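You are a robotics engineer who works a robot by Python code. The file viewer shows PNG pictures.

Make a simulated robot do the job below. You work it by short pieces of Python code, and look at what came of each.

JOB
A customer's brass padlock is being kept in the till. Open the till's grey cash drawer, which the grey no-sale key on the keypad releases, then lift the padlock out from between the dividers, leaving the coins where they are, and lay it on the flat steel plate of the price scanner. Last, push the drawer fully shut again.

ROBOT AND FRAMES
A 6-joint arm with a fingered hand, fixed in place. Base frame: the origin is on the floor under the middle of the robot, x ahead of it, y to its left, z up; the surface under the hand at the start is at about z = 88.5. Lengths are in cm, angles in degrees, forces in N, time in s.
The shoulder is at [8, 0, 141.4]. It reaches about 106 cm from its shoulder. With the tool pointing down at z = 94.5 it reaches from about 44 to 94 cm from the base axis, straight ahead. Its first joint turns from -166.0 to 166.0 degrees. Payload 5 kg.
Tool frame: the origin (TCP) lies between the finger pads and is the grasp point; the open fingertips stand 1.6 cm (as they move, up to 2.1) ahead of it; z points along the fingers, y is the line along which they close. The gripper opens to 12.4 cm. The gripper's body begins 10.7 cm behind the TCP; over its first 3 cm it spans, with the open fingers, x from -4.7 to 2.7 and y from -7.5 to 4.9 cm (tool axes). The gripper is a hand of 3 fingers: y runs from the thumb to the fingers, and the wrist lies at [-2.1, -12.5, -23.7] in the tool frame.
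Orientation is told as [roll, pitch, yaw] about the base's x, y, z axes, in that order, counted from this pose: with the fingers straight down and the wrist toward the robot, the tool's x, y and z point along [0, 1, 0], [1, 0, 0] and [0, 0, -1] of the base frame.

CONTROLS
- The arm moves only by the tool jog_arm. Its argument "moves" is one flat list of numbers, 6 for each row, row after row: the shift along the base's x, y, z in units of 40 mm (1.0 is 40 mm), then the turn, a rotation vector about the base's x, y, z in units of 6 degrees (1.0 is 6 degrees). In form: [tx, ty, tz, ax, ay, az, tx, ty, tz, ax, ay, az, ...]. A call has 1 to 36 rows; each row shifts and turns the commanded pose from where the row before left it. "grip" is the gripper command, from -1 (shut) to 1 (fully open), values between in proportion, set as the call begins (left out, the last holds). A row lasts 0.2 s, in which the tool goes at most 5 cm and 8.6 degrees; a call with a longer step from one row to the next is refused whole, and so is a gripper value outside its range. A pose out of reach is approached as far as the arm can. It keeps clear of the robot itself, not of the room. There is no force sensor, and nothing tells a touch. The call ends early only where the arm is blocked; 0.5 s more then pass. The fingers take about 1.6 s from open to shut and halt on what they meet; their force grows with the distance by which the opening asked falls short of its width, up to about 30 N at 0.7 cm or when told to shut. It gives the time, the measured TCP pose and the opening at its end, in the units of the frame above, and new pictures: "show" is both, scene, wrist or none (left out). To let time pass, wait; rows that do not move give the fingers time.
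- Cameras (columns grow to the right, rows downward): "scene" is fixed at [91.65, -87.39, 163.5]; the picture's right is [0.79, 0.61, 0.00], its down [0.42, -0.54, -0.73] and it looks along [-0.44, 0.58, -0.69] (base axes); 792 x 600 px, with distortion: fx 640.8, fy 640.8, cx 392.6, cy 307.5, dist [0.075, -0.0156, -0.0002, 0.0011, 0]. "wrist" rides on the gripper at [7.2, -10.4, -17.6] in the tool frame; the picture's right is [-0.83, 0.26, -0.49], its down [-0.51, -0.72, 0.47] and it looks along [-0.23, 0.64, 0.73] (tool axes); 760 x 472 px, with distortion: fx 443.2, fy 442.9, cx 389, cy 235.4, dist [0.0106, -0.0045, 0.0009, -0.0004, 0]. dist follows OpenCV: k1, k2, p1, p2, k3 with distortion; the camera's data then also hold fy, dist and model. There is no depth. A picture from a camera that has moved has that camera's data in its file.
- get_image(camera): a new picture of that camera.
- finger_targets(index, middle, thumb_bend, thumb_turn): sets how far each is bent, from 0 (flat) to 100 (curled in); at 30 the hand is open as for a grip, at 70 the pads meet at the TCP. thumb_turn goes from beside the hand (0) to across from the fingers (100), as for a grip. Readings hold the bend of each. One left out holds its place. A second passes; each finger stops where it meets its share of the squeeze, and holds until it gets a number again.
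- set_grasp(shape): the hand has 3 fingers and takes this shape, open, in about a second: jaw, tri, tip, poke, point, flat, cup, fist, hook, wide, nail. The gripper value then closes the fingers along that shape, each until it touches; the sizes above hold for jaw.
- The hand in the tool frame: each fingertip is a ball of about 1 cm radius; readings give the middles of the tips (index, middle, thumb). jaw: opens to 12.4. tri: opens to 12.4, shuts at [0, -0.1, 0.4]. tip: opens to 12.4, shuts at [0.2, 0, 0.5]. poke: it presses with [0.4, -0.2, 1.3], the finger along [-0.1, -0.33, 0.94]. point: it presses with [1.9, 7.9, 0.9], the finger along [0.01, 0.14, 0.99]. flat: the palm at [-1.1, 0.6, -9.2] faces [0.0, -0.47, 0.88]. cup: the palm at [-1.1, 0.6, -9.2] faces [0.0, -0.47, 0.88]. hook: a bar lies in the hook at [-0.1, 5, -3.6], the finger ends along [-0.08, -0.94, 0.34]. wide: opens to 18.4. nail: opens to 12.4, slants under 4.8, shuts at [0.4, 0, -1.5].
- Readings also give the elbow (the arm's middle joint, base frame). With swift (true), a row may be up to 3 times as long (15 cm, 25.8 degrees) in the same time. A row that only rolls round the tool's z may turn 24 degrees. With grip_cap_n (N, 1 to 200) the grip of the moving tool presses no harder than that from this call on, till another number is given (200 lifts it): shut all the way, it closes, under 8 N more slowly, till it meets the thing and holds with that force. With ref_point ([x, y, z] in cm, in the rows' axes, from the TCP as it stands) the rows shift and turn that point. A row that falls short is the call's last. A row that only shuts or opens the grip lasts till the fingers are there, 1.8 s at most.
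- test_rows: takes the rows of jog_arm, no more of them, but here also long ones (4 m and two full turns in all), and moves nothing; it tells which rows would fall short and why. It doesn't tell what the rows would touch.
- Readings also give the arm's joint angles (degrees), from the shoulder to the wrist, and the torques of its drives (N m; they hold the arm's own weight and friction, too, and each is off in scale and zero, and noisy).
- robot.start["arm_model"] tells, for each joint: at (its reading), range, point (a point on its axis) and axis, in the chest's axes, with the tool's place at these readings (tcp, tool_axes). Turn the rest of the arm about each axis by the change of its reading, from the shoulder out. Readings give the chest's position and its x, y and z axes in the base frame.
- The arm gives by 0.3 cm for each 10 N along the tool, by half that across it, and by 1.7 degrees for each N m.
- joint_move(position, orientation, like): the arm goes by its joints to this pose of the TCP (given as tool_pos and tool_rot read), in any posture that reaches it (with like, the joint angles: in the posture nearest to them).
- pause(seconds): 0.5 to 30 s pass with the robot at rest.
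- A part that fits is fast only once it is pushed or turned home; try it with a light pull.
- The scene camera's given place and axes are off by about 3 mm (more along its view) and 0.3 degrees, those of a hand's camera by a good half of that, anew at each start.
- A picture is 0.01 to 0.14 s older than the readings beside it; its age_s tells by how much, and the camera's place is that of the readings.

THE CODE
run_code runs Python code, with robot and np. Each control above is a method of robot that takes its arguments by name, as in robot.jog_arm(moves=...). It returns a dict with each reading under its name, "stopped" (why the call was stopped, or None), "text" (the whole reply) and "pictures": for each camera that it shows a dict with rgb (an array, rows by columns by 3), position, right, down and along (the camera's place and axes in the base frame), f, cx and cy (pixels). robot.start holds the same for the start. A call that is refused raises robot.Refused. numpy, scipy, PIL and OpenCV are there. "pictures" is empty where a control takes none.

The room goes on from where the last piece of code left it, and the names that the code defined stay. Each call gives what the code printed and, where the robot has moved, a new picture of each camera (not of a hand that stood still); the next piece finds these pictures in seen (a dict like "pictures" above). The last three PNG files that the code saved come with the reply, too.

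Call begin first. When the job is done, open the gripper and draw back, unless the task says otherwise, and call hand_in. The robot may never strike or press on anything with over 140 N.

Request:
begin()

```text
The code runs in /workdir/runs/start0.
time_s: 0.0
tool_pos: [71.43, -20.87, 107.19]
tool_rot: [0.1, -0.1, 0.1]
finger_gap: 12.33
shape: jaw
bend: [30.0, 30.0, 30.0, 97.0]
fingertips: [[0.89, 7.09, 0.41], [-1.54, 7.23, 0.53], [-0.01, -7.25, 0.23]]
joint angles: [24.3, 33.5, 0.0, 99.2, 14.5, -98.0, -17.8]
joint torques: [1.62, 28.24, -0.42, 13.7, 0.09, 1.28, -0.04]
elbow: [31.83, -10.95, 109.06]
chest position: [-0.02, 0.02, 141.22]
chest axes: [[1.0, 0.0, 0.0], [0.0, 1.0, 0.0], [0.0, 0.0, 1.0]]
at 0 s; pictures: scene, wrist
```

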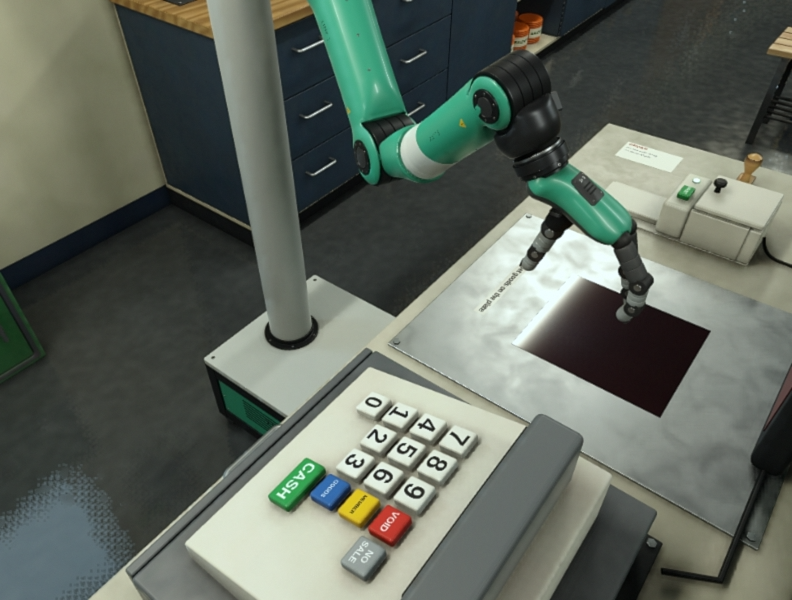

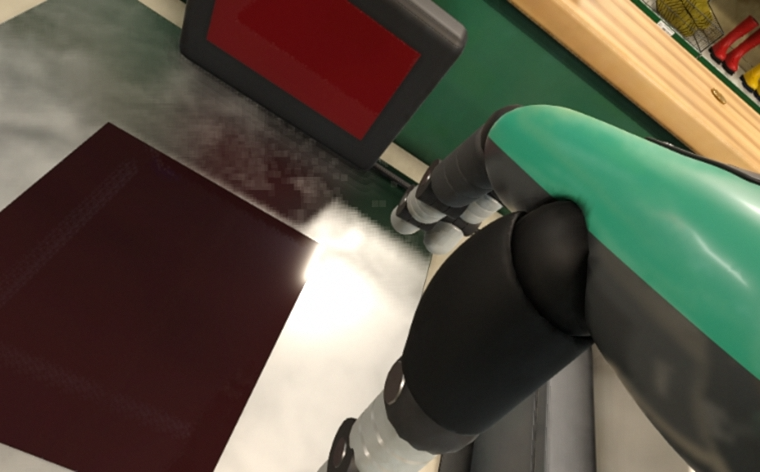

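```python
import json, cv2
from PIL import Image
s=robot.start
for k,v in s.items():
    if k!='pictures': print(k, v)
for c,p in s['pictures'].items():
    print(c,{k:(v if k!='rgb' else v.shape) for k,v in p.items()})
im=Image.fromarray(s['pictures']['scene']['rgb']); im.resize((1584,1200),Image.LANCZOS).save('a.png')
```

```text
stopped None
text time_s: 0.0
tool_pos: [71.43, -20.87, 107.19]
tool_rot: [0.1, -0.1, 0.1]
finger_gap: 12.33
shape: jaw
bend: [30.0, 30.0, 30.0, 97.0]
fingertips: [[0.89, 7.09, 0.41], [-1.54, 7.23, 0.53], [-0.01, -7.25, 0.23]]
joint angles: [24.3, 33.5, 0.0, 99.2, 14.5, -98.0, -17.8]
joint torques: [1.62, 28.24, -0.42, 13.7, 0.09, 1.28, -0.04]
elbow: [31.83, -10.95, 109.06]
chest position: [-0.02, 0.02, 141.22]
chest axes: [[1.0, 0.0, 0.0], [0.0, 1.0, 0.0], [0.0, 0.0, 1.0]]
time_s 0.0
tool_pos [71.43, -20.87, 107.19]
tool_rot [0.1, -0.1, 0.1]
finger_gap 12.33
shape jaw
bend [30.0, 30.0, 30.0, 97.0]
fingertips [[0.89, 7.09, 0.41], [-1.54, 7.23, 0.53], [-0.01, -7.25, 0.23]]
joint angles [24.3, 33.5, 0.0, 99.2, 14.5, -98.0, -17.8]
joint torques [1.62, 28.24, -0.42, 13.7, 0.09, 1.28, -0.04]
elbow [31.83, -10.95, 109.06]
chest position [-0.02, 0.02, 141.22]
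chest axes [[1.0, 0.0, 0.0], [0.0, 1.0, 0.0], [0.0, 0.0, 1.0]]
arm_model {'at': [24.31, 33.52, 0.0, 99.22, 14.48, -98.01, -17.77], 'range': [[-164.0, 164.0], [-66.0, 124.0], [0.0, 0.0], [2.0, 147.0], [-164.0, 164.0], [-115.0, 55.0], [-172.0, 172.0]], 'point': [[8.0, 0.0, 10.69], [8.0, 0.0, 0.02], [14.26, -2.83, -10.36], [31.89, -10.79, -32.39], [42.22, -15.46, -27.31], [58.97, -23.02, -10.32], [63.19, -23.02, -15.91]], 'axis': [[0.0, 0.0, -1.0], [-0.4116, -0.9114, 0.0], [0.0, 0.0, 0.0], [-0.4116, -0.9114, 0.0], [0.6693, -0.3023, 0.6788], [-0.2438, -0.9523, -0.1837], [0.6018, -0.0001, -0.7987]], 'slides': [False, False, False, False, False, False, False], 'tcp': [71.45, -20.89, -34.07], 'tool_axes': [[0.0, 1.0, 0.0], [1.0, 0.0, 0.0], [0.0, 0.0, -1.0]]}
scene {'position': array([ 91.65, -87.39, 163.5 ]), 'right': array([0.7932, 0.6089, 0.    ]), 'down': array([ 0.4183, -0.5448, -0.7268]), 'along': array([-0.4426,  0.5765, -0.6869]), 'f': 640.8, 'cx': 392.6, 'cy': 307.5, 'fy': 640.8, 'dist': array([ 0.075 , -0.0156, -0.0002,  0.0011,  0.    ]), 'model': 'radial', 'age_s': 0.117, 'rgb': (600, 792, 3)}
wrist {'position': array([ 60.91, -13.59, 125.02]), 'right': array([ 0.2612, -0.8296,  0.4935]), 'down': array([-0.7206, -0.5078, -0.4721]), 'along': array([ 0.6422, -0.2323, -0.7305]), 'f': 443.2, 'cx': 389.0, 'cy': 235.4, 'fy': 442.9, 'dist': array([ 0.0106, -0.0045,  0.0009, -0.0004,  0.    ]), 'model': 'radial', 'age_s': 0.02, 'rgb': (472, 760, 3)}
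at 0 s; pictures: a.png
```

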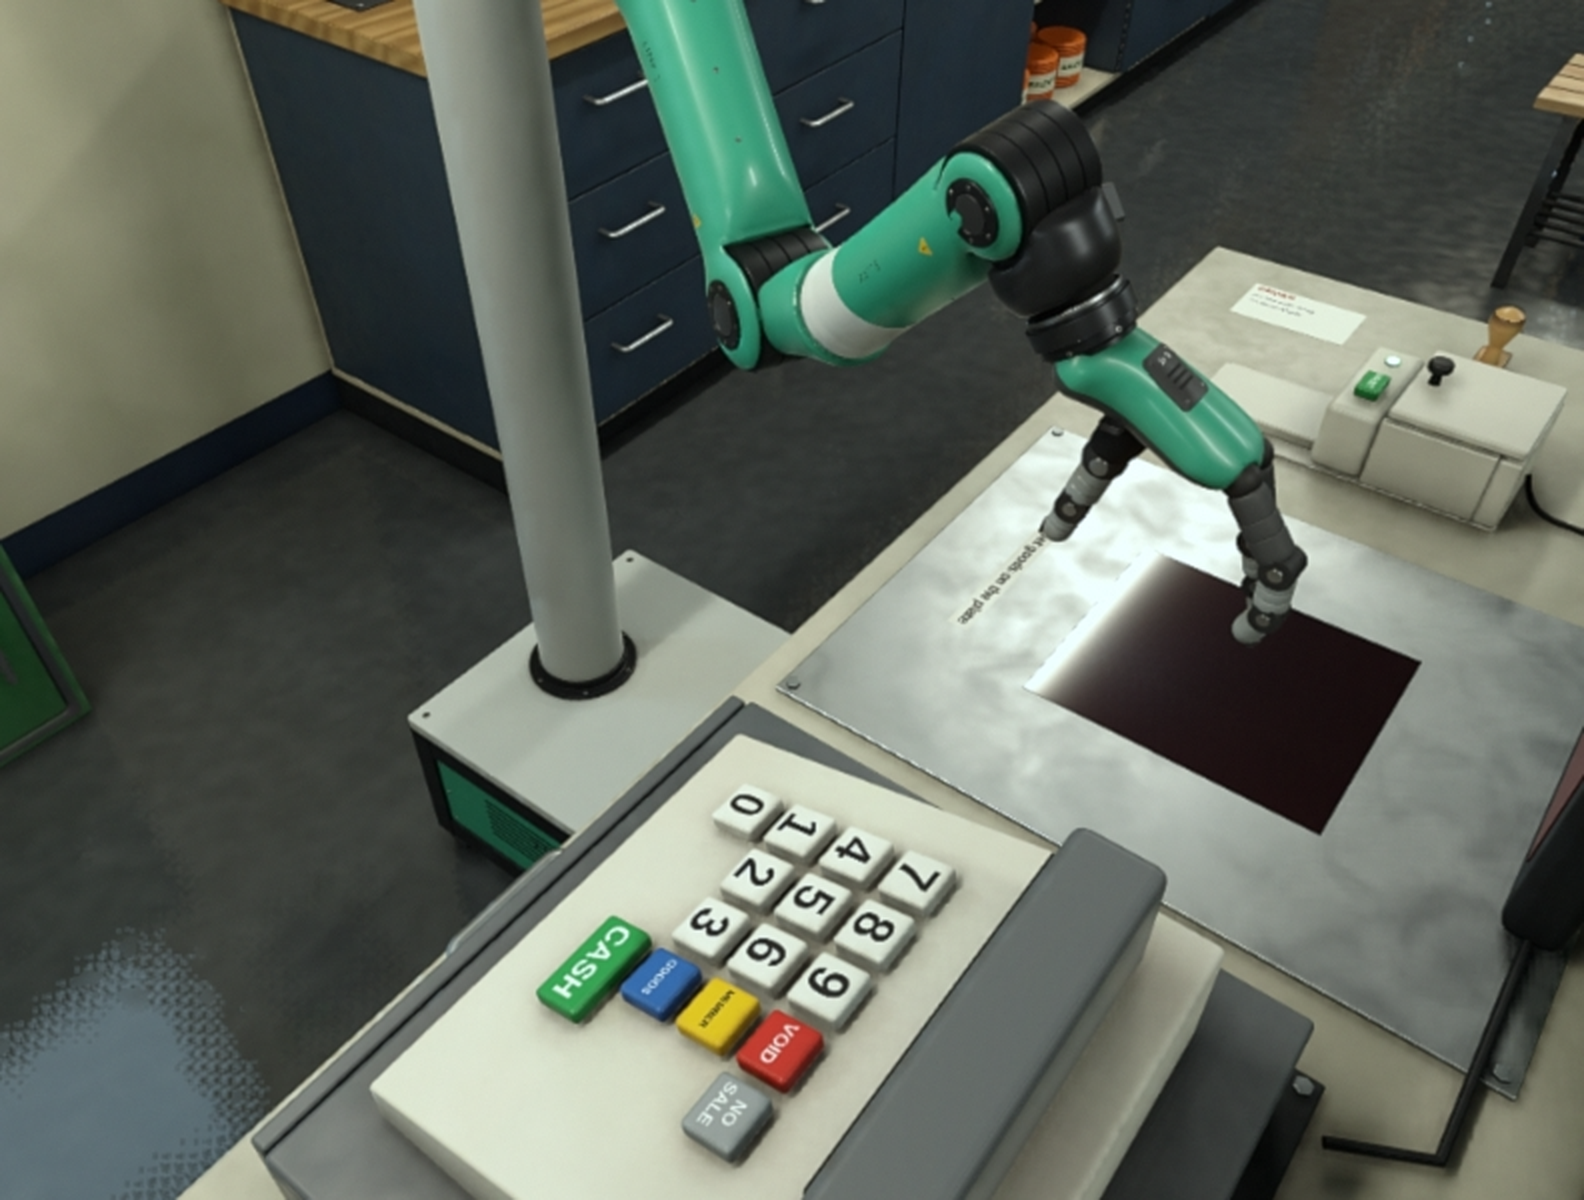

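```python
from scipy.spatial.transform import Rotation as Rot
np.set_printoptions(precision=2,suppress=True,linewidth=150)
R0=np.array([[0,1,0],[1,0,0],[0,0,-1]],float).T
def Rof(rpy): return Rot.from_euler('xyz',rpy,degrees=True).as_matrix()@R0
def rpyof(R): return Rot.from_matrix(R@R0.T).as_euler('xyz',degrees=True)
def K(p): return np.array([[p['f'],0,p['cx']],[0,p['fy'],p['cy']],[0,0,1]])
def Rc(p): return np.array([p['right'],p['down'],p['along']])
def ray(p,uv):
    n=cv2.undistortPoints(np.array([[uv]],float),K(p),np.array(p['dist']))[0,0]
    d=Rc(p).T@np.array([n[0],n[1],1]); return d/np.linalg.norm(d)
def onz(p,uv,z):
    d=ray(p,uv); o=np.array(p['position']); return o+d*(z-o[2])/d[2]
def onplane(p,uv,p0,n):
    d=ray(p,uv); o=np.array(p['position']); return o+d*np.dot(np.array(p0)-o,n)/np.dot(d,n)
def proj(p,X):
    X=np.atleast_2d(np.array(X,float)); c=(X-p['position'])@Rc(p).T
    return cv2.projectPoints(c,np.zeros(3),np.zeros(3),K(p),np.array(p['dist']))[0][:,0]
def tri(*obs):
    A=np.zeros((3,3));b=np.zeros(3)
    for p,uv in obs:
        d=ray(p,uv);M=np.eye(3)-np.outer(d,d);A+=M;b+=M@p['position']
    X=np.linalg.solve(A,b)
    return X,[round(float(np.linalg.norm(np.cross(X-p['position'],ray(p,uv)))),2) for p,uv in obs]
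def crop(p,box,sc,name,gain=1.0,grid=True):
    im=np.clip(p['rgb'].astype(float)*gain,0,255).astype(np.uint8)
    x0,y0,x1,y1=box
    c=cv2.resize(im[y0:y1,x0:x1],None,fx=sc,fy=sc,interpolation=cv2.INTER_CUBIC)
    if grid:
        st=20 if (x1-x0)<300 else 50
        for x in range((x0//st+1)*st,x1,st):
            X=int((x-x0+0.5)*sc); cv2.line(c,(X,0),(X,10),(255,0,255),1); cv2.putText(c,str(x),(X-12,22),0,0.4,(255,0,255),1)
        for y in range((y0//st+1)*st,y1,st):
            Y=int((y-y0+0.5)*sc); cv2.line(c,(0,Y),(10,Y),(255,0,255),1); cv2.putText(c,str(y),(12,Y+4),0,0.4,(255,0,255),1)
    Image.fromarray(c).save(name)
AM=s['arm_model']; CH=np.array([0,0,141.25])
def fk(q):
    T=np.eye(4);pts=[]
    for i in range(7):
        p=np.array(AM['point'][i]);pts.append((T@np.r_[p,1])[:3]+CH)
        a=np.array(AM['axis'][i])
        if np.linalg.norm(a)<.5: continue
        R=Rot.from_rotvec(a/np.linalg.norm(a)*np.radians(q[i]-AM['at'][i])).as_matrix()
        M=np.eye(4);M[:3,:3]=R;M[:3,3]=p-R@p;T=T@M
    return (T@np.r_[AM['tcp'],1])[:3]+CH, T[:3,:3]@np.array(AM['tool_axes']).T, np.array(pts)
from scipy.optimize import least_squares
def ik(pos,R,q0):
    idx=[0,1,3,4,5,6];rg=np.array(AM['range'])[idx]
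    def f(x):
        q=np.zeros(7);q[idx]=x;p,r,_=fk(q)
        return np.r_[p-pos,Rot.from_matrix(r@R.T).as_rotvec()*30]
    r=least_squares(f,np.clip(np.array(q0)[idx],rg[:,0]+.01,rg[:,1]-.01),bounds=(rg[:,0],rg[:,1]))
    q=np.zeros(7);q[idx]=r.x;return q,np.linalg.norm(r.fun)
S0=s['pictures']['scene'];W0=s['pictures']['wrist']
for n,uv in dict(pl1=(388,344),pl2=(527,212),pl3=(759,550),g1=(513,344),g2=(582,277),g3=(710,331),g4=(661,417),edge=(380,335)).items(): print(n,onz(S0,uv,88.5))
for z in (98,100,105,110):
    print(z,[onz(S0,uv,z) for uv in [(373,350),(126,570),(656,512),(363,555)]])
print(tri((S0,(710,331)),(W0,(109,122))),tri((S0,(661,417)),(W0,(318,243))))
print(fk(s['joint angles']))
```

```text
pl1 [ 47.94 -31.67  88.5 ]
pl2 [47.73 14.17 88.5 ]
pl3 [103.48 -31.25  88.5 ]
g1 [ 63.81 -19.46  88.5 ]
g2 [65.25  2.36 88.5 ]
g3 [87.26  2.32 88.5 ]
g4 [ 87.47 -19.19  88.5 ]
edge [ 45.67 -30.87  88.5 ]
98 [array([ 52.52, -40.9 ,  98.  ]), array([ 51.61, -80.03,  98.  ]), array([ 92.23, -40.74,  98.  ]), array([ 69.98, -64.28,  98.  ])]
100 [array([ 53.72, -42.32, 100.  ]), array([ 52.83, -80.26, 100.  ]), array([ 92.21, -42.17, 100.  ]), array([ 70.65, -64.99, 100.  ])]
105 [array([ 56.7 , -45.87, 105.  ]), array([ 55.88, -80.82, 105.  ]), array([ 92.17, -45.73, 105.  ]), array([ 72.3 , -66.75, 105.  ])]
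110 [array([ 59.69, -49.42, 110.  ]), array([ 58.94, -81.38, 110.  ]), array([ 92.12, -49.29, 110.  ]), array([ 73.95, -68.52, 110.  ])]
(array([87.32,  3.1 , 88.05]), [0.18, 0.18]) (array([ 87.51, -18.55,  87.89]), [0.1, 0.1])
(array([ 71.45, -20.87, 107.15]), array([[-0.,  1., -0.],
       [ 1.,  0.,  0.],
       [ 0., -0., -1.]]), array([[  8.  ,   0.  , 151.94],
       [  8.  ,   0.  , 141.27],
       [ 14.26,  -2.83, 130.89],
       [ 31.88, -10.78, 108.85],
       [ 42.22, -15.45, 113.92],
       [ 58.98, -23.01, 130.9 ],
       [ 63.2 , -23.01, 125.31]]))
at 0 s; pictures: none, as the robot has not moved
```

```python
cur=s
def upd(r):
    global cur
    cur=r; return r
def P(): return np.array(cur['tool_pos'],float)
def RR(): return Rof(cur['tool_rot'])
def st(r=None):
    r=r or cur
    print('t',r['time_s'],'pos',r['tool_pos'],'rot',r['tool_rot'],'gap',r['finger_gap'],'bend',r['bend'],'\n  q',r['joint angles'],'tq',r['joint torques'],'elbow',r['elbow'],'stopped',r['stopped'])
def rows_to(pos,R,step=3.0,astep=6.0,p0=None,Ra=None):
    p0=P() if p0 is None else np.array(p0,float); Ra=RR() if Ra is None else Ra
    d=np.array(pos,float)-p0
    rv=np.degrees(Rot.from_matrix(R@Ra.T).as_rotvec()) if R is not None else np.zeros(3)
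    n=int(max(1,np.ceil(np.linalg.norm(d)/step),np.ceil(np.linalg.norm(rv)/astep)))
    return [list(np.r_[d/n/4,rv/n/6])]*n
def jog(rows,**kw):
    for i in range(0,len(rows),36):
        r=upd(robot.jog_arm(moves=[float(x) for row in rows[i:i+36] for x in row],**kw))
        if r['stopped']: print('STOPPED',r['stopped']); break
    return r
def goto(pos,R=None,step=3.0,astep=6.0,**kw):
    return jog(rows_to(pos,R,step,astep),**kw)
def test(pos,R):
    rows=rows_to(pos,R,8,12)
    print(robot.test_rows(moves=[float(x) for row in rows for x in row])['text'])
for pos,rpy in [([66,-25,122],[0,0,0]),([45,-58,122],[0,0,-40])]:
    q,e=ik(np.array(pos),Rof(rpy),cur['joint angles']);print(q,e,fk(q)[2][[3,5]])
goto([66,-25,124],Rof([0,0,-10]));st()
test([42,-55,124],Rof([0,0,-35]))
```

```text
[  31.06   44.37    0.    106.78   20.83 -115.    -15.92] 1.3870173233066383 [[ 35.28 -16.43 114.38]
 [ 53.46 -27.38 144.7 ]]
[  63.2    49.49    0.     96.83   14.7  -110.97  -13.53] 9.278242434513432e-14 [[ 23.38 -30.45 117.32]
 [ 34.07 -51.61 145.75]]
t 1.7 pos [67.27, -24.08, 120.53] rot [-0.2, -0.2, -8.1] gap 12.34 bend [30.0, 30.0, 30.0, 97.0] 
  q [27.7, 43.4, 0.0, 107.9, 12.9, -115.1, -10.5] tq [2.04, 28.69, -0.44, 10.03, -0.19, 1.24, 0.02] elbow [35.73, -14.55, 113.95] stopped None
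would fall short: row 1, 2, 3, 4, 5, 6 (row 1: joint 5 at its end (1 is at the shoulder); short by 5.6 cm and 4.0 degrees; no clear posture reaches the last pose from here; it does with the tool turned by [3.0, -15.0, 0.0] degrees about the base axes)
fingertips at the last pose, as now bent (base frame): [[48.3, -58.4, 123.6], [47.0, -60.5, 123.5], [36.1, -51.0, 123.8]]
at 2 s; pictures: scene, wrist
```

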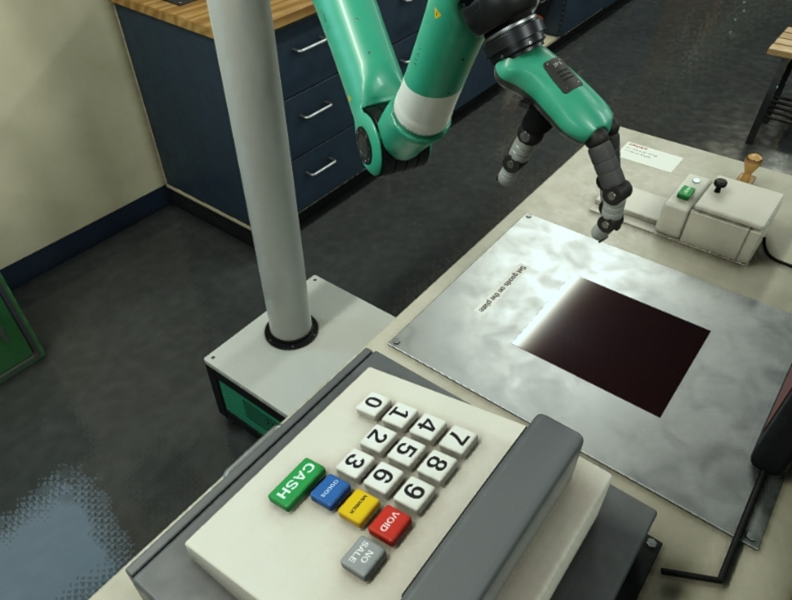

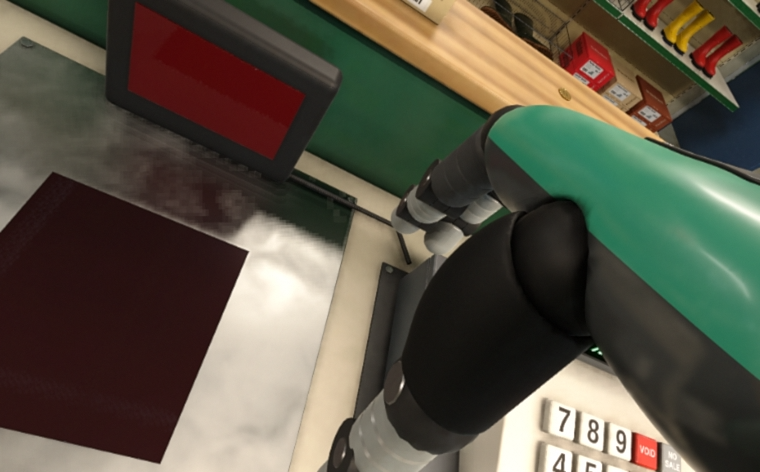

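```python
W1=seen['wrist']
for pos,rpy in [([52,-35,118],[0,0,-30]),([40,-56,117],[0,0,-35]),([36,-62,116],[0,0,-30])]:
    q,e=ik(np.array(pos),Rof(rpy),cur['joint angles']);print(q,e,fk(q)[2][[3,5]])
goto([54,-33,118],Rof([0,0,-25]));st()
goto([42,-57,117],Rof([0,0,-40]));st()
```

```text
[  43.98   31.22    0.    123.82   10.05 -115.     -6.36] 2.5570984752747794 [[ 25.91 -17.28 107.83]
 [ 39.67 -30.56 139.53]]
[  67.89   41.38    0.    103.92   20.58 -111.65  -19.42] 4.774614117225766e-14 [[ 19.44 -28.16 112.75]
 [ 28.56 -50.59 140.75]]
[  74.36   45.42    0.     92.76   26.24 -107.96  -29.34] 6.609186223218872e-11 [[ 16.72 -31.14 114.96]
 [ 24.13 -57.6  139.75]]
t 2.3 pos [66.64, -24.56, 120.31] rot [0.3, -0.6, -8.9] gap 12.34 bend [30.0, 30.0, 30.0, 97.0] 
  q [28.6, 42.5, 0.0, 109.0, 13.2, -115.0, -10.0] tq [1.25, 30.4, -0.2, 10.02, -0.34, 1.19, -0.14] elbow [35.08, -15.13, 113.53] stopped None
t 3.2 pos [64.82, -27.01, 119.94] rot [0.0, -0.8, -11.3] gap 12.34 bend [30.0, 30.0, 30.0, 97.0] 
  q [31.3, 41.6, 0.0, 110.2, 13.5, -115.1, -10.3] tq [0.7, 30.35, -0.45, 10.61, -0.21, 1.17, -0.11] elbow [34.08, -15.8, 112.85] stopped None
at 3 s; pictures: scene, wrist
```

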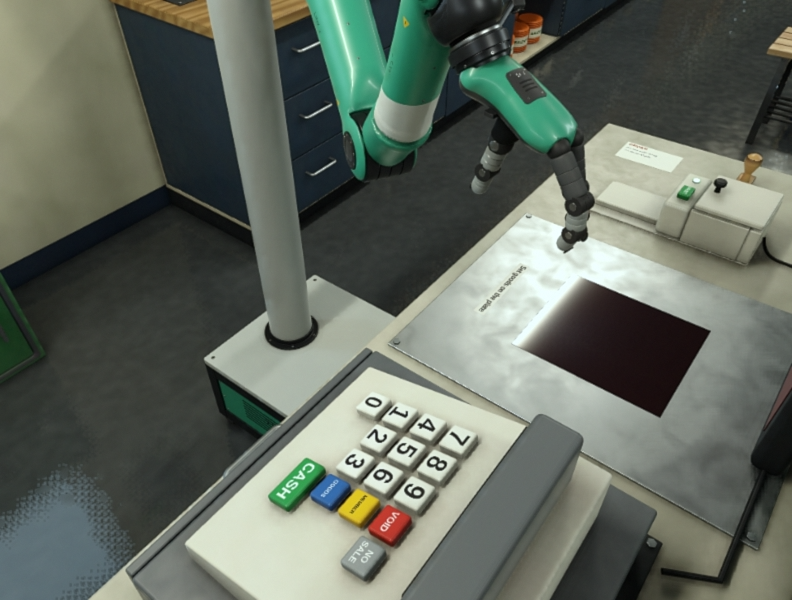

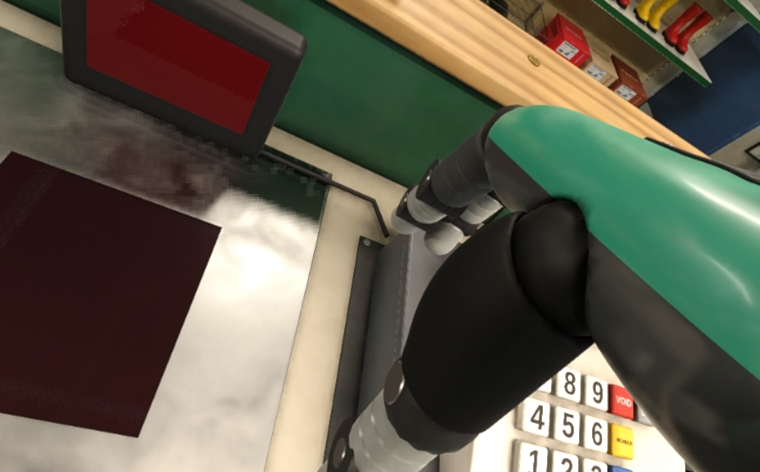

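```python
W2=seen['wrist']
def Ryp(yaw,tilt,roll=0):  # tilt>0: fingers lean forward along the hand's heading
    return Rof([roll,-tilt,yaw])
def check(wps,q=None,verbose=True):
    q=np.array(cur['joint angles'] if q is None else q);p=P();R=RR();ok=True
    for pos,Rn in wps:
        pos=np.array(pos,float);rv=Rot.from_matrix(Rn@R.T).as_rotvec();worst=0
        for t in np.linspace(0,1,7)[1:]:
            q,e=ik(p+(pos-p)*t,Rot.from_rotvec(rv*t).as_matrix()@R,q);worst=max(worst,e)
        pts=fk(q)[2]
        if verbose: print(pos,'q',q,'err %.2f'%worst,'elbow',pts[3],'wrist',pts[5])
        ok&=worst<0.05;p=pos;R=Rn
    return ok
wps=[([66,-28,119],Ryp(-15,12)),([46,-54,118],Ryp(-45,10))]
if check(wps):
    for p,R in wps: goto(p,R);st()
```

```text
[ 66. -28. 119.] q [  32.08   34.72    0.    116.16   13.13 -102.84   -8.42] err 0.00 elbow [ 30.78 -14.28 109.41] wrist [ 48.89 -25.62 139.64]
[ 46. -54. 118.] q [  60.46   36.11    0.    111.98   11.48 -101.91   -8.27] err 0.00 elbow [ 21.64 -24.05 110.08] wrist [ 32.89 -43.9  139.22]
t 3.9 pos [66.22, -28.18, 118.98] rot [0.0, -11.9, -14.7] gap 12.35 bend [30.0, 30.0, 30.0, 97.0] 
  q [32.2, 34.8, 0.0, 115.7, 13.5, -102.5, -8.7] tq [0.59, 26.78, -0.67, 11.6, 0.0, 1.73, -0.21] elbow [30.6, -14.09, 109.58] stopped None
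t 6.6 pos [46.21, -54.07, 117.82] rot [-0.2, -10.0, -45.1] gap 12.35 bend [30.0, 30.0, 30.0, 97.0] 
  q [60.4, 36.0, 0.0, 111.7, 11.3, -101.5, -8.3] tq [0.96, 27.39, -0.02, 9.53, -0.29, 1.88, -0.16] elbow [21.66, -24.19, 110.26] stopped None
at 7 s; pictures: scene, wrist
```

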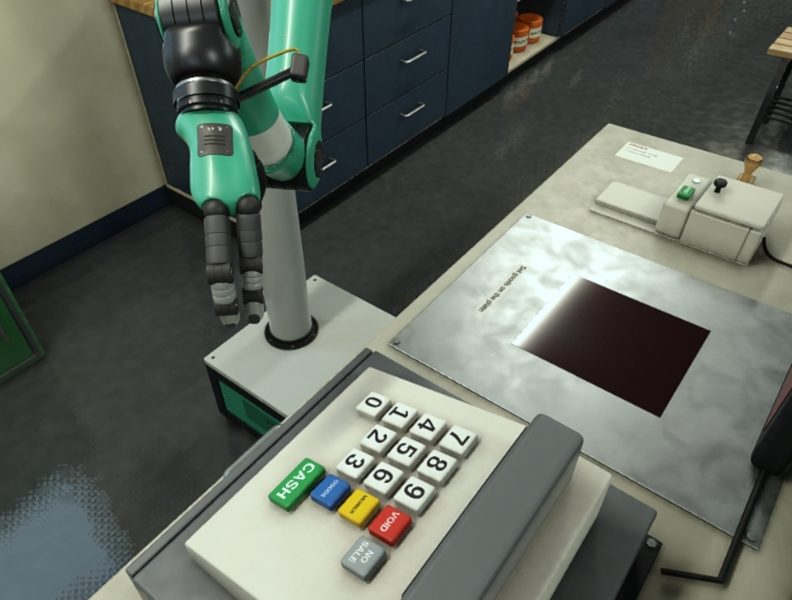

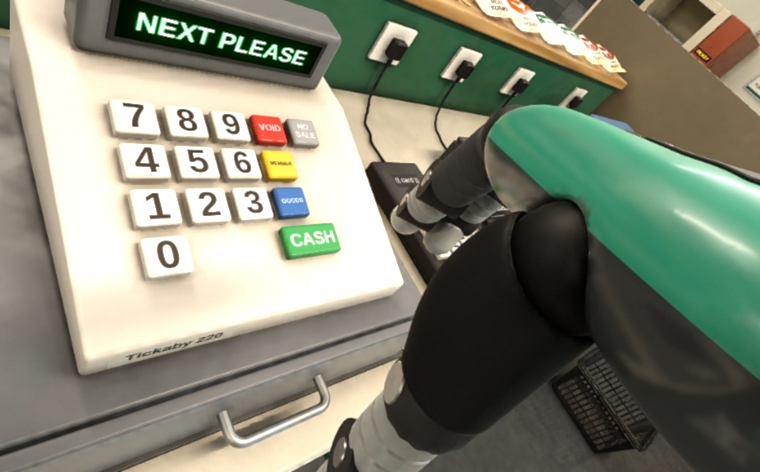

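```python
W3=seen['wrist'];S3=seen['scene']
crop(W3,(90,80,370,300),4,'a.png')
crop(S3,(250,370,500,600),4,'b.png')
crop(W3,(60,280,440,472),3,'c.png')
```

```text
at 7 s; pictures: a.png, b.png, c.png
```

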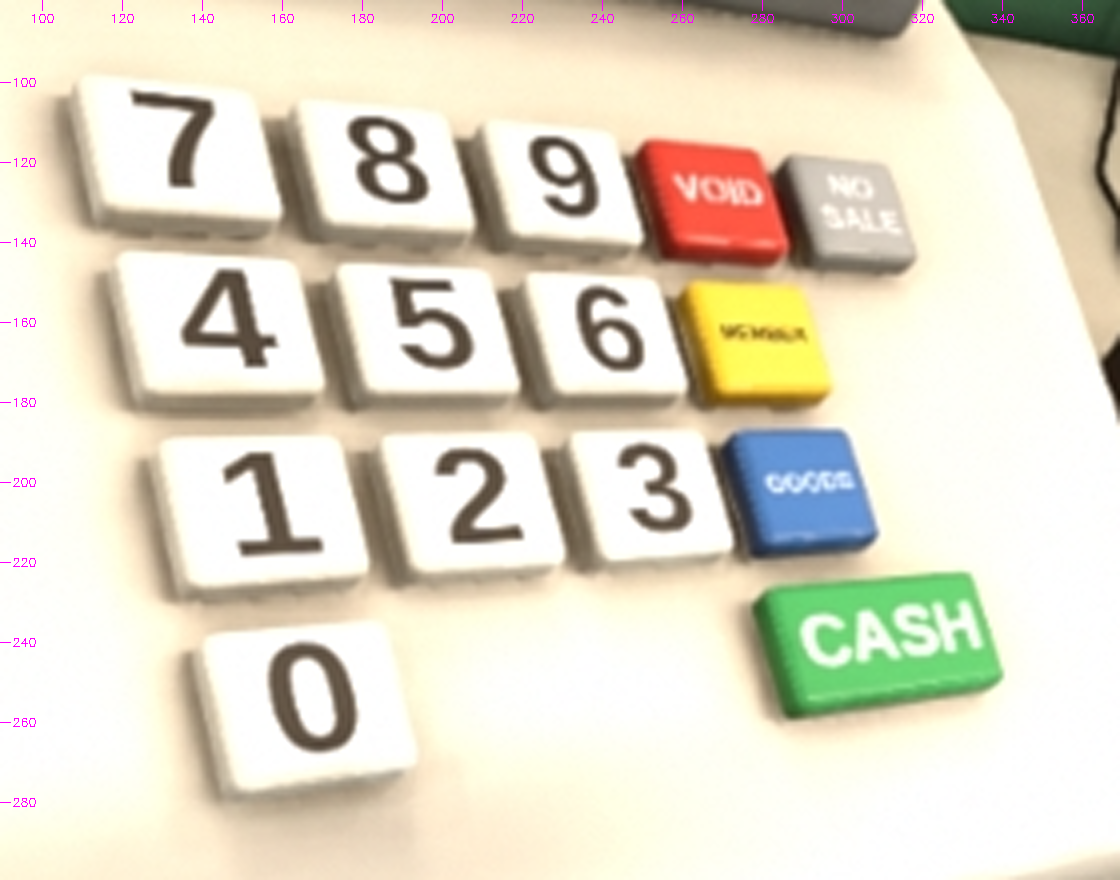

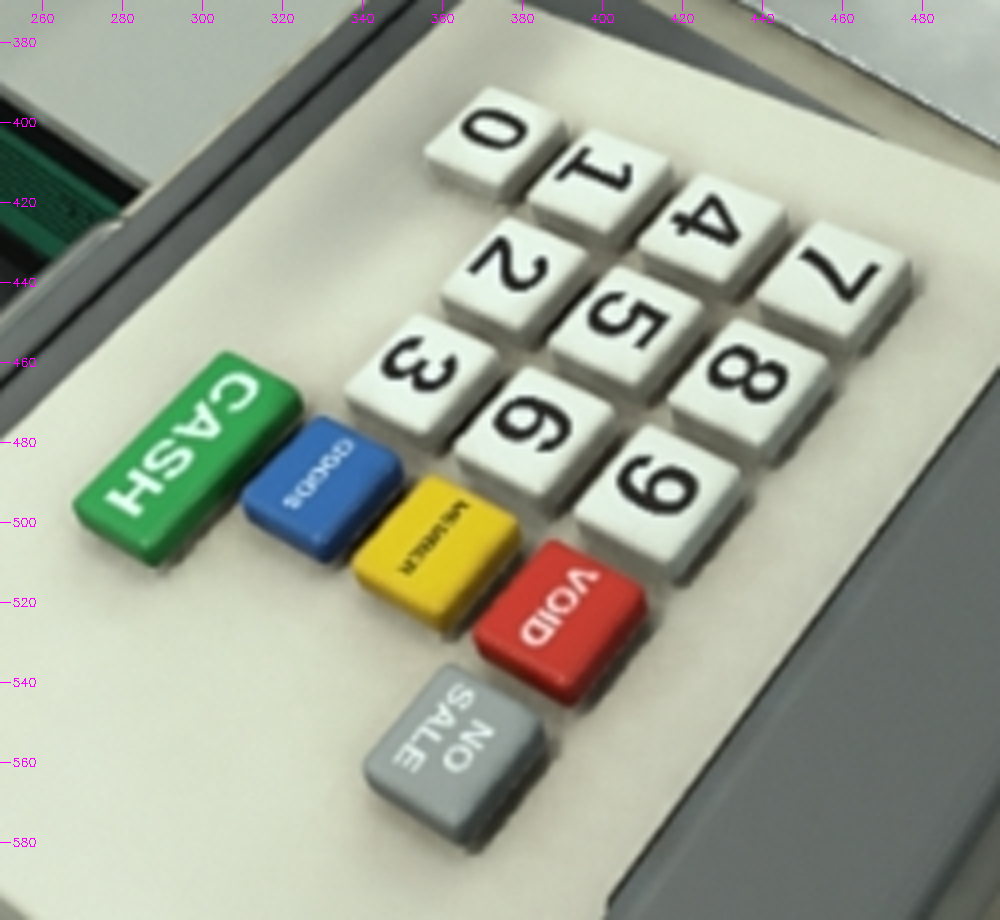

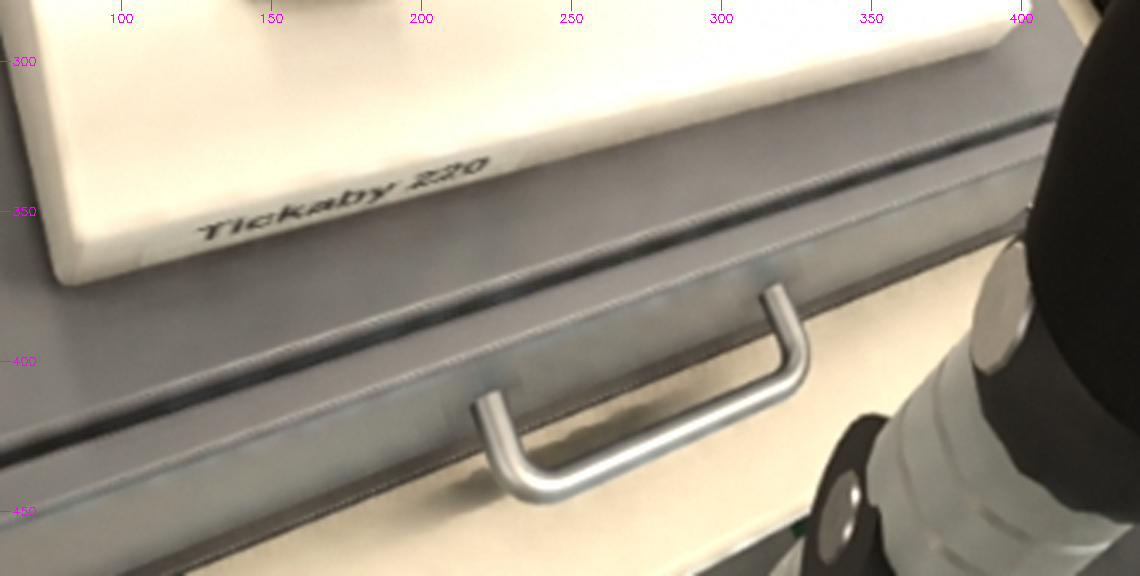

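```python
def uv(box,sc,x,y): return (box[0]+x/sc-0.5+0.5/sc,box[1]+y/sc-0.5+0.5/sc)
A=lambda x,y:uv((90,80),4,x,y);B=lambda x,y:uv((250,370),4,x,y)
keys={'0':(A(312,697),B(494,130)),'8':(A(389,160),B(748,375)),'3':(A(655,488),B(420,366)),'5':(A(432,325),B(627,320)),'ns':(A(856,204),B(452,738)),'void':(A(717,189),B(560,607)),'goods':(A(808,483),B(320,474)),'cash':(A(890,636),B(183,445))}
KP={}
for k,(a,b) in keys.items():
    X,e=tri((W3,a),(S3,b));KP[k]=X;print(k,X,e)
M=np.array(list(KP.values()));c=M.mean(0);n=np.linalg.svd(M-c)[2][2];n*=np.sign(n[2]);print(n,(M-c)@n)
print('corner',tri((W3,(82,360)),(S3,(370,367))),tri((W3,(402,282)),(S3,(186,544))))
wps=[([33,-60,108],Ryp(-40,10))]
if check(wps):
    for p,R in wps: goto(p,R);st()
```

```text
0 [ 60.89 -51.1  103.18] [0.01, 0.01]
8 [ 72.61 -55.14 106.27] [0.01, 0.01]
3 [ 64.81 -59.17 104.28] [0.04, 0.04]
5 [ 68.73 -55.15 105.22] [0.02, 0.02]
ns [ 72.62 -67.22 106.32] [0.05, 0.05]
void [ 72.67 -63.15 106.31] [0.0, 0.0]
goods [ 64.81 -63.19 104.27] [0.05, 0.05]
cash [ 60.87 -64.28 103.16] [0.03, 0.03]
[-0.25  0.    0.97] [ 0.01 -0.    0.05 -0.03  0.01 -0.01  0.02 -0.04]
corner (array([ 55.36, -45.  , 100.11]), [0.01, 0.01]) (array([ 55.53, -75.21, 100.48]), [0.18, 0.18])
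[ 33. -60. 108.] q [ 77.79  28.09   0.   105.87  26.66 -93.3  -26.21] err 0.00 elbow [ 12.87 -22.51 106.52] wrist [ 19.06 -51.08 129.22]
t 8.3 pos [32.75, -60.08, 108.07] rot [0.3, -10.2, -40.0] gap 12.35 bend [30.0, 30.0, 30.0, 97.0] 
  q [78.2, 28.1, 0.0, 105.8, 27.2, -93.2, -26.4] tq [0.92, 26.38, -0.01, 12.56, 0.43, 1.28, -0.09] elbow [12.9, -22.45, 106.6] stopped None
at 8 s; pictures: scene, wrist
```

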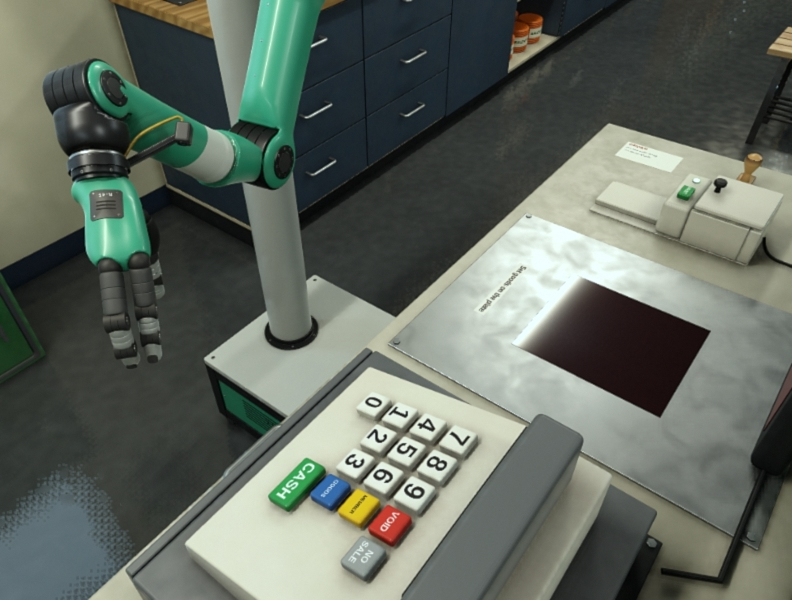

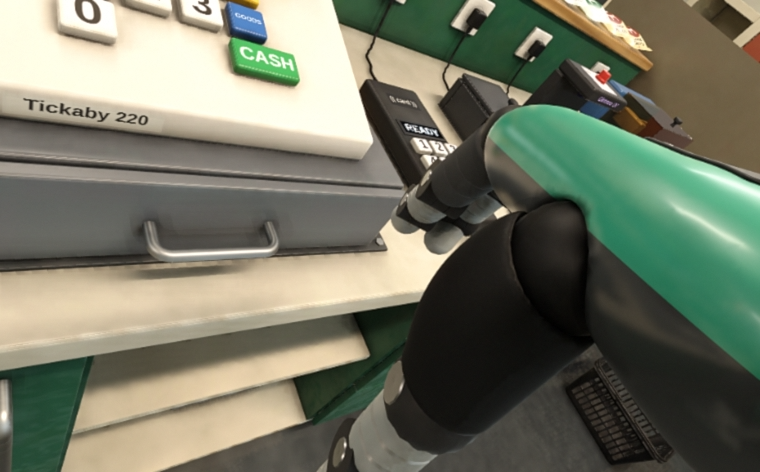

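```python
W4=seen['wrist']
crop(W4,(120,140,420,290),4,'a.png')
print('post L',tri((W3,(221.5,412)),(W4,(150,224))))
print('post R',tri((W3,(317,376.5)),(W4,(269,224))))
print('bend L',tri((W3,(237,441)),(W4,(159,254))))
print('bend R',tri((W3,(325,405)),(W4,(272,249))))
print('drawer top right corner',tri((S3,(126,570)),(W4,(403,188))))
print('cash',tri((S3,keys['cash'][1]),(W4,(266,58))))
```

```text
post L (array([ 50.39, -54.82,  93.49]), [0.0, 0.0])
post R (array([ 50.3 , -64.69,  93.63]), [0.02, 0.02])
bend L (array([ 47.62, -55.14,  93.45]), [0.12, 0.12])
bend R (array([ 47.38, -64.04,  93.85]), [0.07, 0.07])
drawer top right corner (array([ 51.87, -79.79,  97.96]), [0.36, 0.36])
cash (array([ 61.14, -64.15, 103.42]), [0.24, 0.24])
at 8 s; pictures: a.png
```

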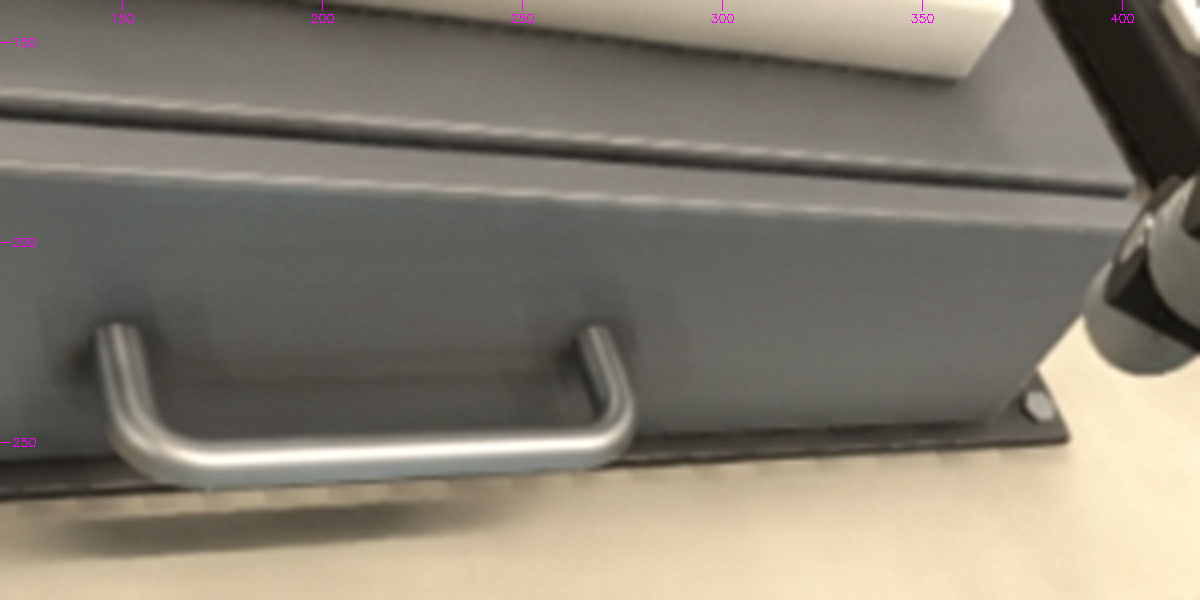

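```python
r=upd(robot.set_grasp(shape='poke'));print(r['text'])
ns=np.array([72.62,-67.2,106.3]);nk=np.array([-0.253,0,0.967])
tip=np.array([0.4,-0.2,1.3]);fd=np.array([-0.1,-0.33,0.94])
for yaw in (-10,-20,-30,-40):
  for tilt in (25,35,45):
    R=Ryp(yaw,tilt);pos=ns-R@tip
    q,e=ik(pos,R,cur['joint angles']);print(yaw,tilt,q,'%.2f'%e,'finger',R@fd,'ang %.0f'%np.degrees(np.arccos(-(R@fd)@nk)),fk(q)[2][3])
print('display', tri((W3,(75,48)),(S3,(531,422)))) 
for z in (110,113,116): print(onz(S3,(541,414),z),onz(S3,(583,437),z))
print(onplane(S3,(526,427),ns-0.9*nk,nk),onplane(W3,(200,68),ns-0.9*nk,nk))
```

```text
time_s: 9.9
tool_pos: [32.77, -60.06, 108.11]
tool_rot: [0.2, -10.2, -40.0]
finger_gap: 0.02
shape: poke
bend: [68.0, 92.0, 100.0, 95.0]
fingertips: [[0.39, 0.77, 0.63], [-1.25, -0.47, -5.49], [1.39, 0.04, -4.59]]
joint angles: [78.1, 28.1, 0.0, 105.9, 27.0, -93.3, -26.3]
joint torques: [1.67, 26.51, -0.72, 12.99, 0.22, 1.38, -0.06]
elbow: [12.9, -22.45, 106.6]
chest position: [-0.02, 0.01, 141.22]
chest axes: [[1.0, 0.0, 0.0], [0.0, 1.0, 0.0001], [0.0, -0.0001, 1.0]]
-10 25 [ 56.74  71.83   0.    11.58  58.31 -47.48 -73.42] 1.48 finger [ 0.08 -0.12 -0.99] ang 12 [ 30.3  -34.   132.09]
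-10 35 [ 58.3   68.84   0.    11.57  74.32 -46.62 -86.69] 0.84 finger [ 0.25 -0.15 -0.96] ang 8 [ 29.09 -34.14 129.98]
-10 45 [  59.38   65.57    0.     11.57   90.61  -47.76 -100.29] 0.91 finger [ 0.41 -0.17 -0.9 ] ang 14 [ 28.08 -33.92 127.71]
-20 25 [ 55.11  63.23   0.    29.34  45.35 -45.53 -53.6 ] 0.00 finger [ 0.06 -0.13 -0.99] ang 13 [ 30.22 -31.85 126.11]
-20 35 [ 56.32  55.93   0.    37.85  57.49 -41.9  -62.22] 0.00 finger [ 0.22 -0.19 -0.96] ang 11 [ 28.29 -30.44 121.3 ]
-20 45 [ 57.24  52.03   0.    38.63  76.09 -38.12 -78.56] 0.00 finger [ 0.37 -0.24 -0.9 ] ang 16 [ 27.02 -29.56 118.86]
-30 25 [ 52.73  56.03   0.    43.9   29.49 -43.85 -33.31] 0.00 finger [ 0.04 -0.14 -0.99] ang 15 [ 30.18 -29.14 121.36]
-30 35 [ 53.57  49.52   0.    50.39  39.91 -36.34 -41.65] 0.00 finger [ 0.18 -0.22 -0.96] ang 13 [ 28.27 -27.46 117.34]
-30 45 [ 54.22  45.24   0.    51.61  58.78 -28.35 -59.03] 0.00 finger [ 0.32 -0.3  -0.9 ] ang 18 [ 26.86 -26.16 114.86]
-40 25 [ 49.97  52.55   0.    50.79  13.08 -42.46 -14.44] 0.00 finger [ 0.01 -0.14 -0.99] ang 16 [ 30.74 -27.06 119.18]
-40 35 [ 50.36  46.12   0.    56.88  18.47 -32.64 -18.94] 0.00 finger [ 0.14 -0.25 -0.96] ang 16 [ 28.83 -25.14 115.36]
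-40 45 [ 50.66  41.64   0.    58.27  30.98 -20.83 -30.8 ] 0.00 finger [ 0.27 -0.35 -0.9 ] ang 21 [ 27.36 -23.61 112.89]
display (array([ 77.96, -47.08, 108.42]), [0.82, 0.82])
[ 78.98 -45.85 110.  ] [ 83.58 -45.83 110.  ]
[ 79.69 -48.18 113.  ] [ 84.03 -48.16 113.  ]
[ 80.4  -50.51 116.  ] [ 84.48 -50.49 116.  ]
[ 77.76 -45.82 106.71] [ 79.22 -58.08 107.1 ]
at 10 s; pictures: scene, wrist
```

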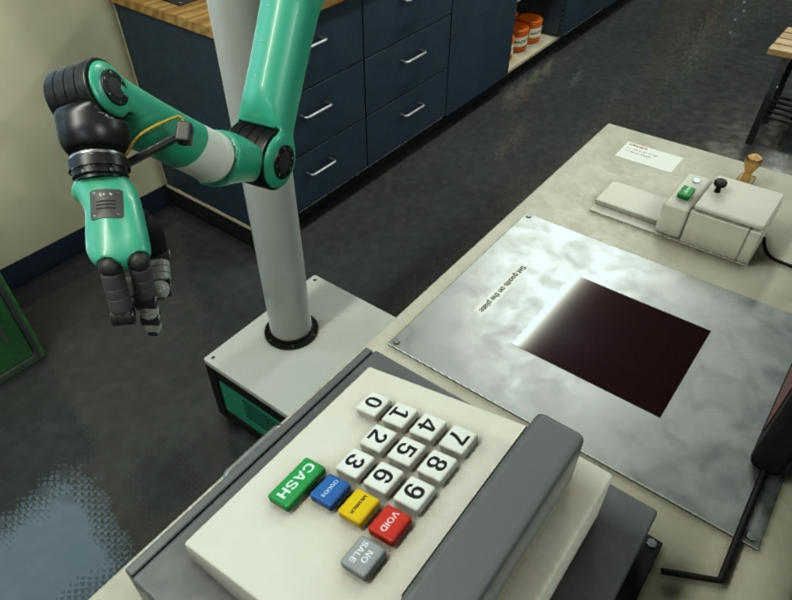

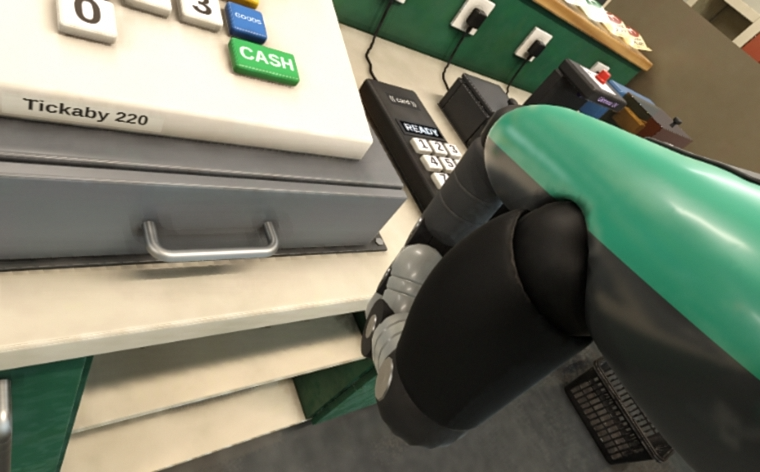

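```python
Rk=Ryp(-25,36)
ball=np.array([0.39,0.55,0.63])
def keypose(h): return ns+nk*(h+1.0)-Rk@ball
wps=[([40,-59,117],Ryp(-35,22)),(keypose(12)+[-4,2,0],Rk),(keypose(6),Rk)]
if check(wps):
    for p,R in wps: goto(p,R);st()
print(keypose(6))
```

```text
[ 40. -59. 117.] q [ 74.05  31.46   0.   110.19  32.67 -89.48 -23.  ] err 0.00 elbow [ 14.88 -24.07 107.94] wrist [ 22.01 -49.   134.35]
[ 64.43 -65.21 119.06] q [ 59.38  46.09   0.    74.97  39.38 -58.31 -34.63] err 0.00 elbow [ 24.63 -28.09 115.34] wrist [ 41.73 -56.97 130.94]
[ 69.95 -67.21 113.26] q [ 56.36  50.49   0.    56.88  43.57 -46.21 -43.46] err 0.00 elbow [ 27.13 -28.75 117.92] wrist [ 47.24 -58.97 125.13]
t 11.1 pos [40.07, -59.06, 116.99] rot [-0.2, -21.5, -35.1] gap 0.02 bend [71.0, 93.0, 100.0, 100.0] 
  q [73.7, 31.6, 0.0, 110.2, 32.0, -89.8, -22.8] tq [1.57, 25.45, -0.97, 11.51, 0.4, 1.72, 0.01] elbow [15.16, -23.81, 108.11] stopped None
t 13.4 pos [64.51, -64.87, 119.04] rot [0.0, -36.1, -24.9] gap 0.02 bend [71.0, 93.0, 100.0, 100.0] 
  q [59.3, 45.7, 0.0, 75.5, 39.5, -58.4, -34.5] tq [1.56, 33.14, -0.18, 14.3, 0.7, 1.69, 0.03] elbow [24.81, -27.83, 115.15] stopped None
t 14.5 pos [70.02, -67.15, 113.3] rot [0.1, -36.3, -24.8] gap 0.02 bend [71.0, 93.0, 100.0, 100.0] 
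  q [56.4, 50.4, 0.0, 56.9, 44.1, -46.1, -43.8] tq [0.81, 36.1, 0.3, 15.19, 0.5, 1.36, -0.03] elbow [27.34, -28.98, 117.79] stopped None
[ 69.95 -67.21 113.26]
at 14 s; pictures: scene, wrist
```

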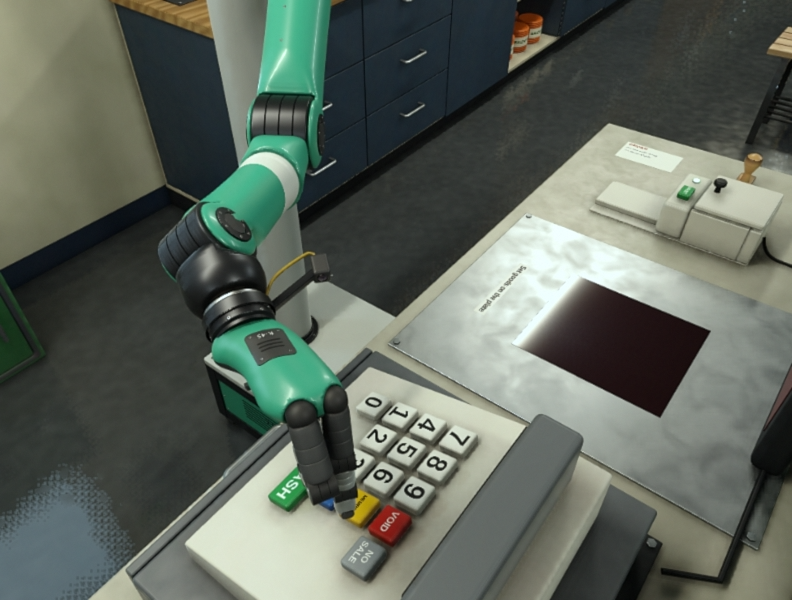

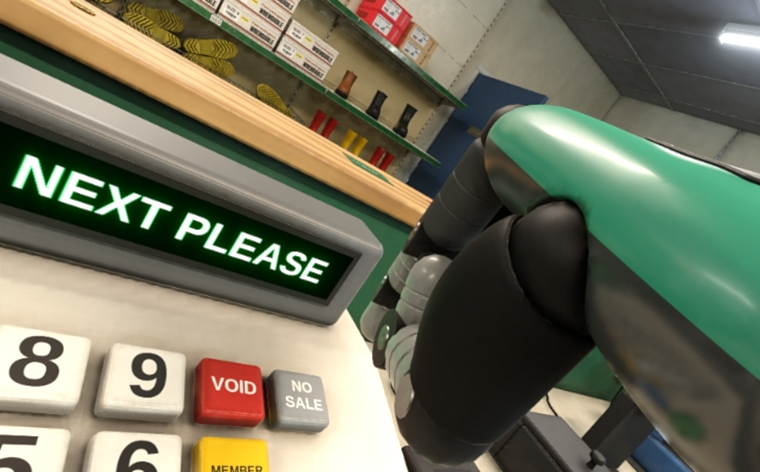

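```python
W5=seen['wrist'];S5=seen['scene']
print(tri((W5,(302.5,395)),(S3,keys['ns'][1])), tri((W5,(302.5,395)),(S3,keys['ns'][1]),(W3,keys['ns'][0])))
print(cur['fingertips'])
def tips(): return P()+np.array(cur['fingertips'])@RR().T
print(tips(),proj(S5,tips()),proj(W5,tips()))
ball=np.array(cur['fingertips'][0])+[0,-0.2,0]
goto(keypose(1.2),Rk,step=1.5);st();print(tips())
r=robot.get_image(camera='scene');crop(r['pictures']['scene'],(280,440,440,600),5,'a.png');print(proj(r['pictures']['scene'],tips()))
```

```text
(array([ 72.67, -67.2 , 106.37]), [0.01, 0.01]) (array([ 72.64, -67.21, 106.34]), [0.04, 0.04, 0.07])
[[0.46, 0.04, 0.41], [-1.32, -0.52, -5.62], [0.85, -0.3, -4.98]]
[[ 70.46 -66.85 112.99]
 [ 66.06 -66.79 117.52]
 [ 67.48 -65.05 117.14]] [[343.09 499.62]
 [301.6  442.47]
 [328.   439.91]] [[378.12 329.05]
 [485.8  313.51]
 [432.77 288.57]]
t 15.7 pos [71.67, -67.65, 108.7] rot [0.1, -36.3, -24.8] gap 0.02 bend [71.0, 93.0, 100.0, 100.0] 
  q [55.5, 51.9, 0.0, 46.8, 50.1, -39.6, -52.3] tq [0.97, 36.37, -0.53, 16.38, 0.69, 1.1, 0.08] elbow [27.92, -28.89, 119.0] stopped None
[[ 72.11 -67.35 108.39]
 [ 67.71 -67.29 112.92]
 [ 69.13 -65.55 112.54]]
[[356.   541.02]
 [316.25 486.42]
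 [341.54 483.45]]
at 16 s; pictures: scene, wrist, a.png
```

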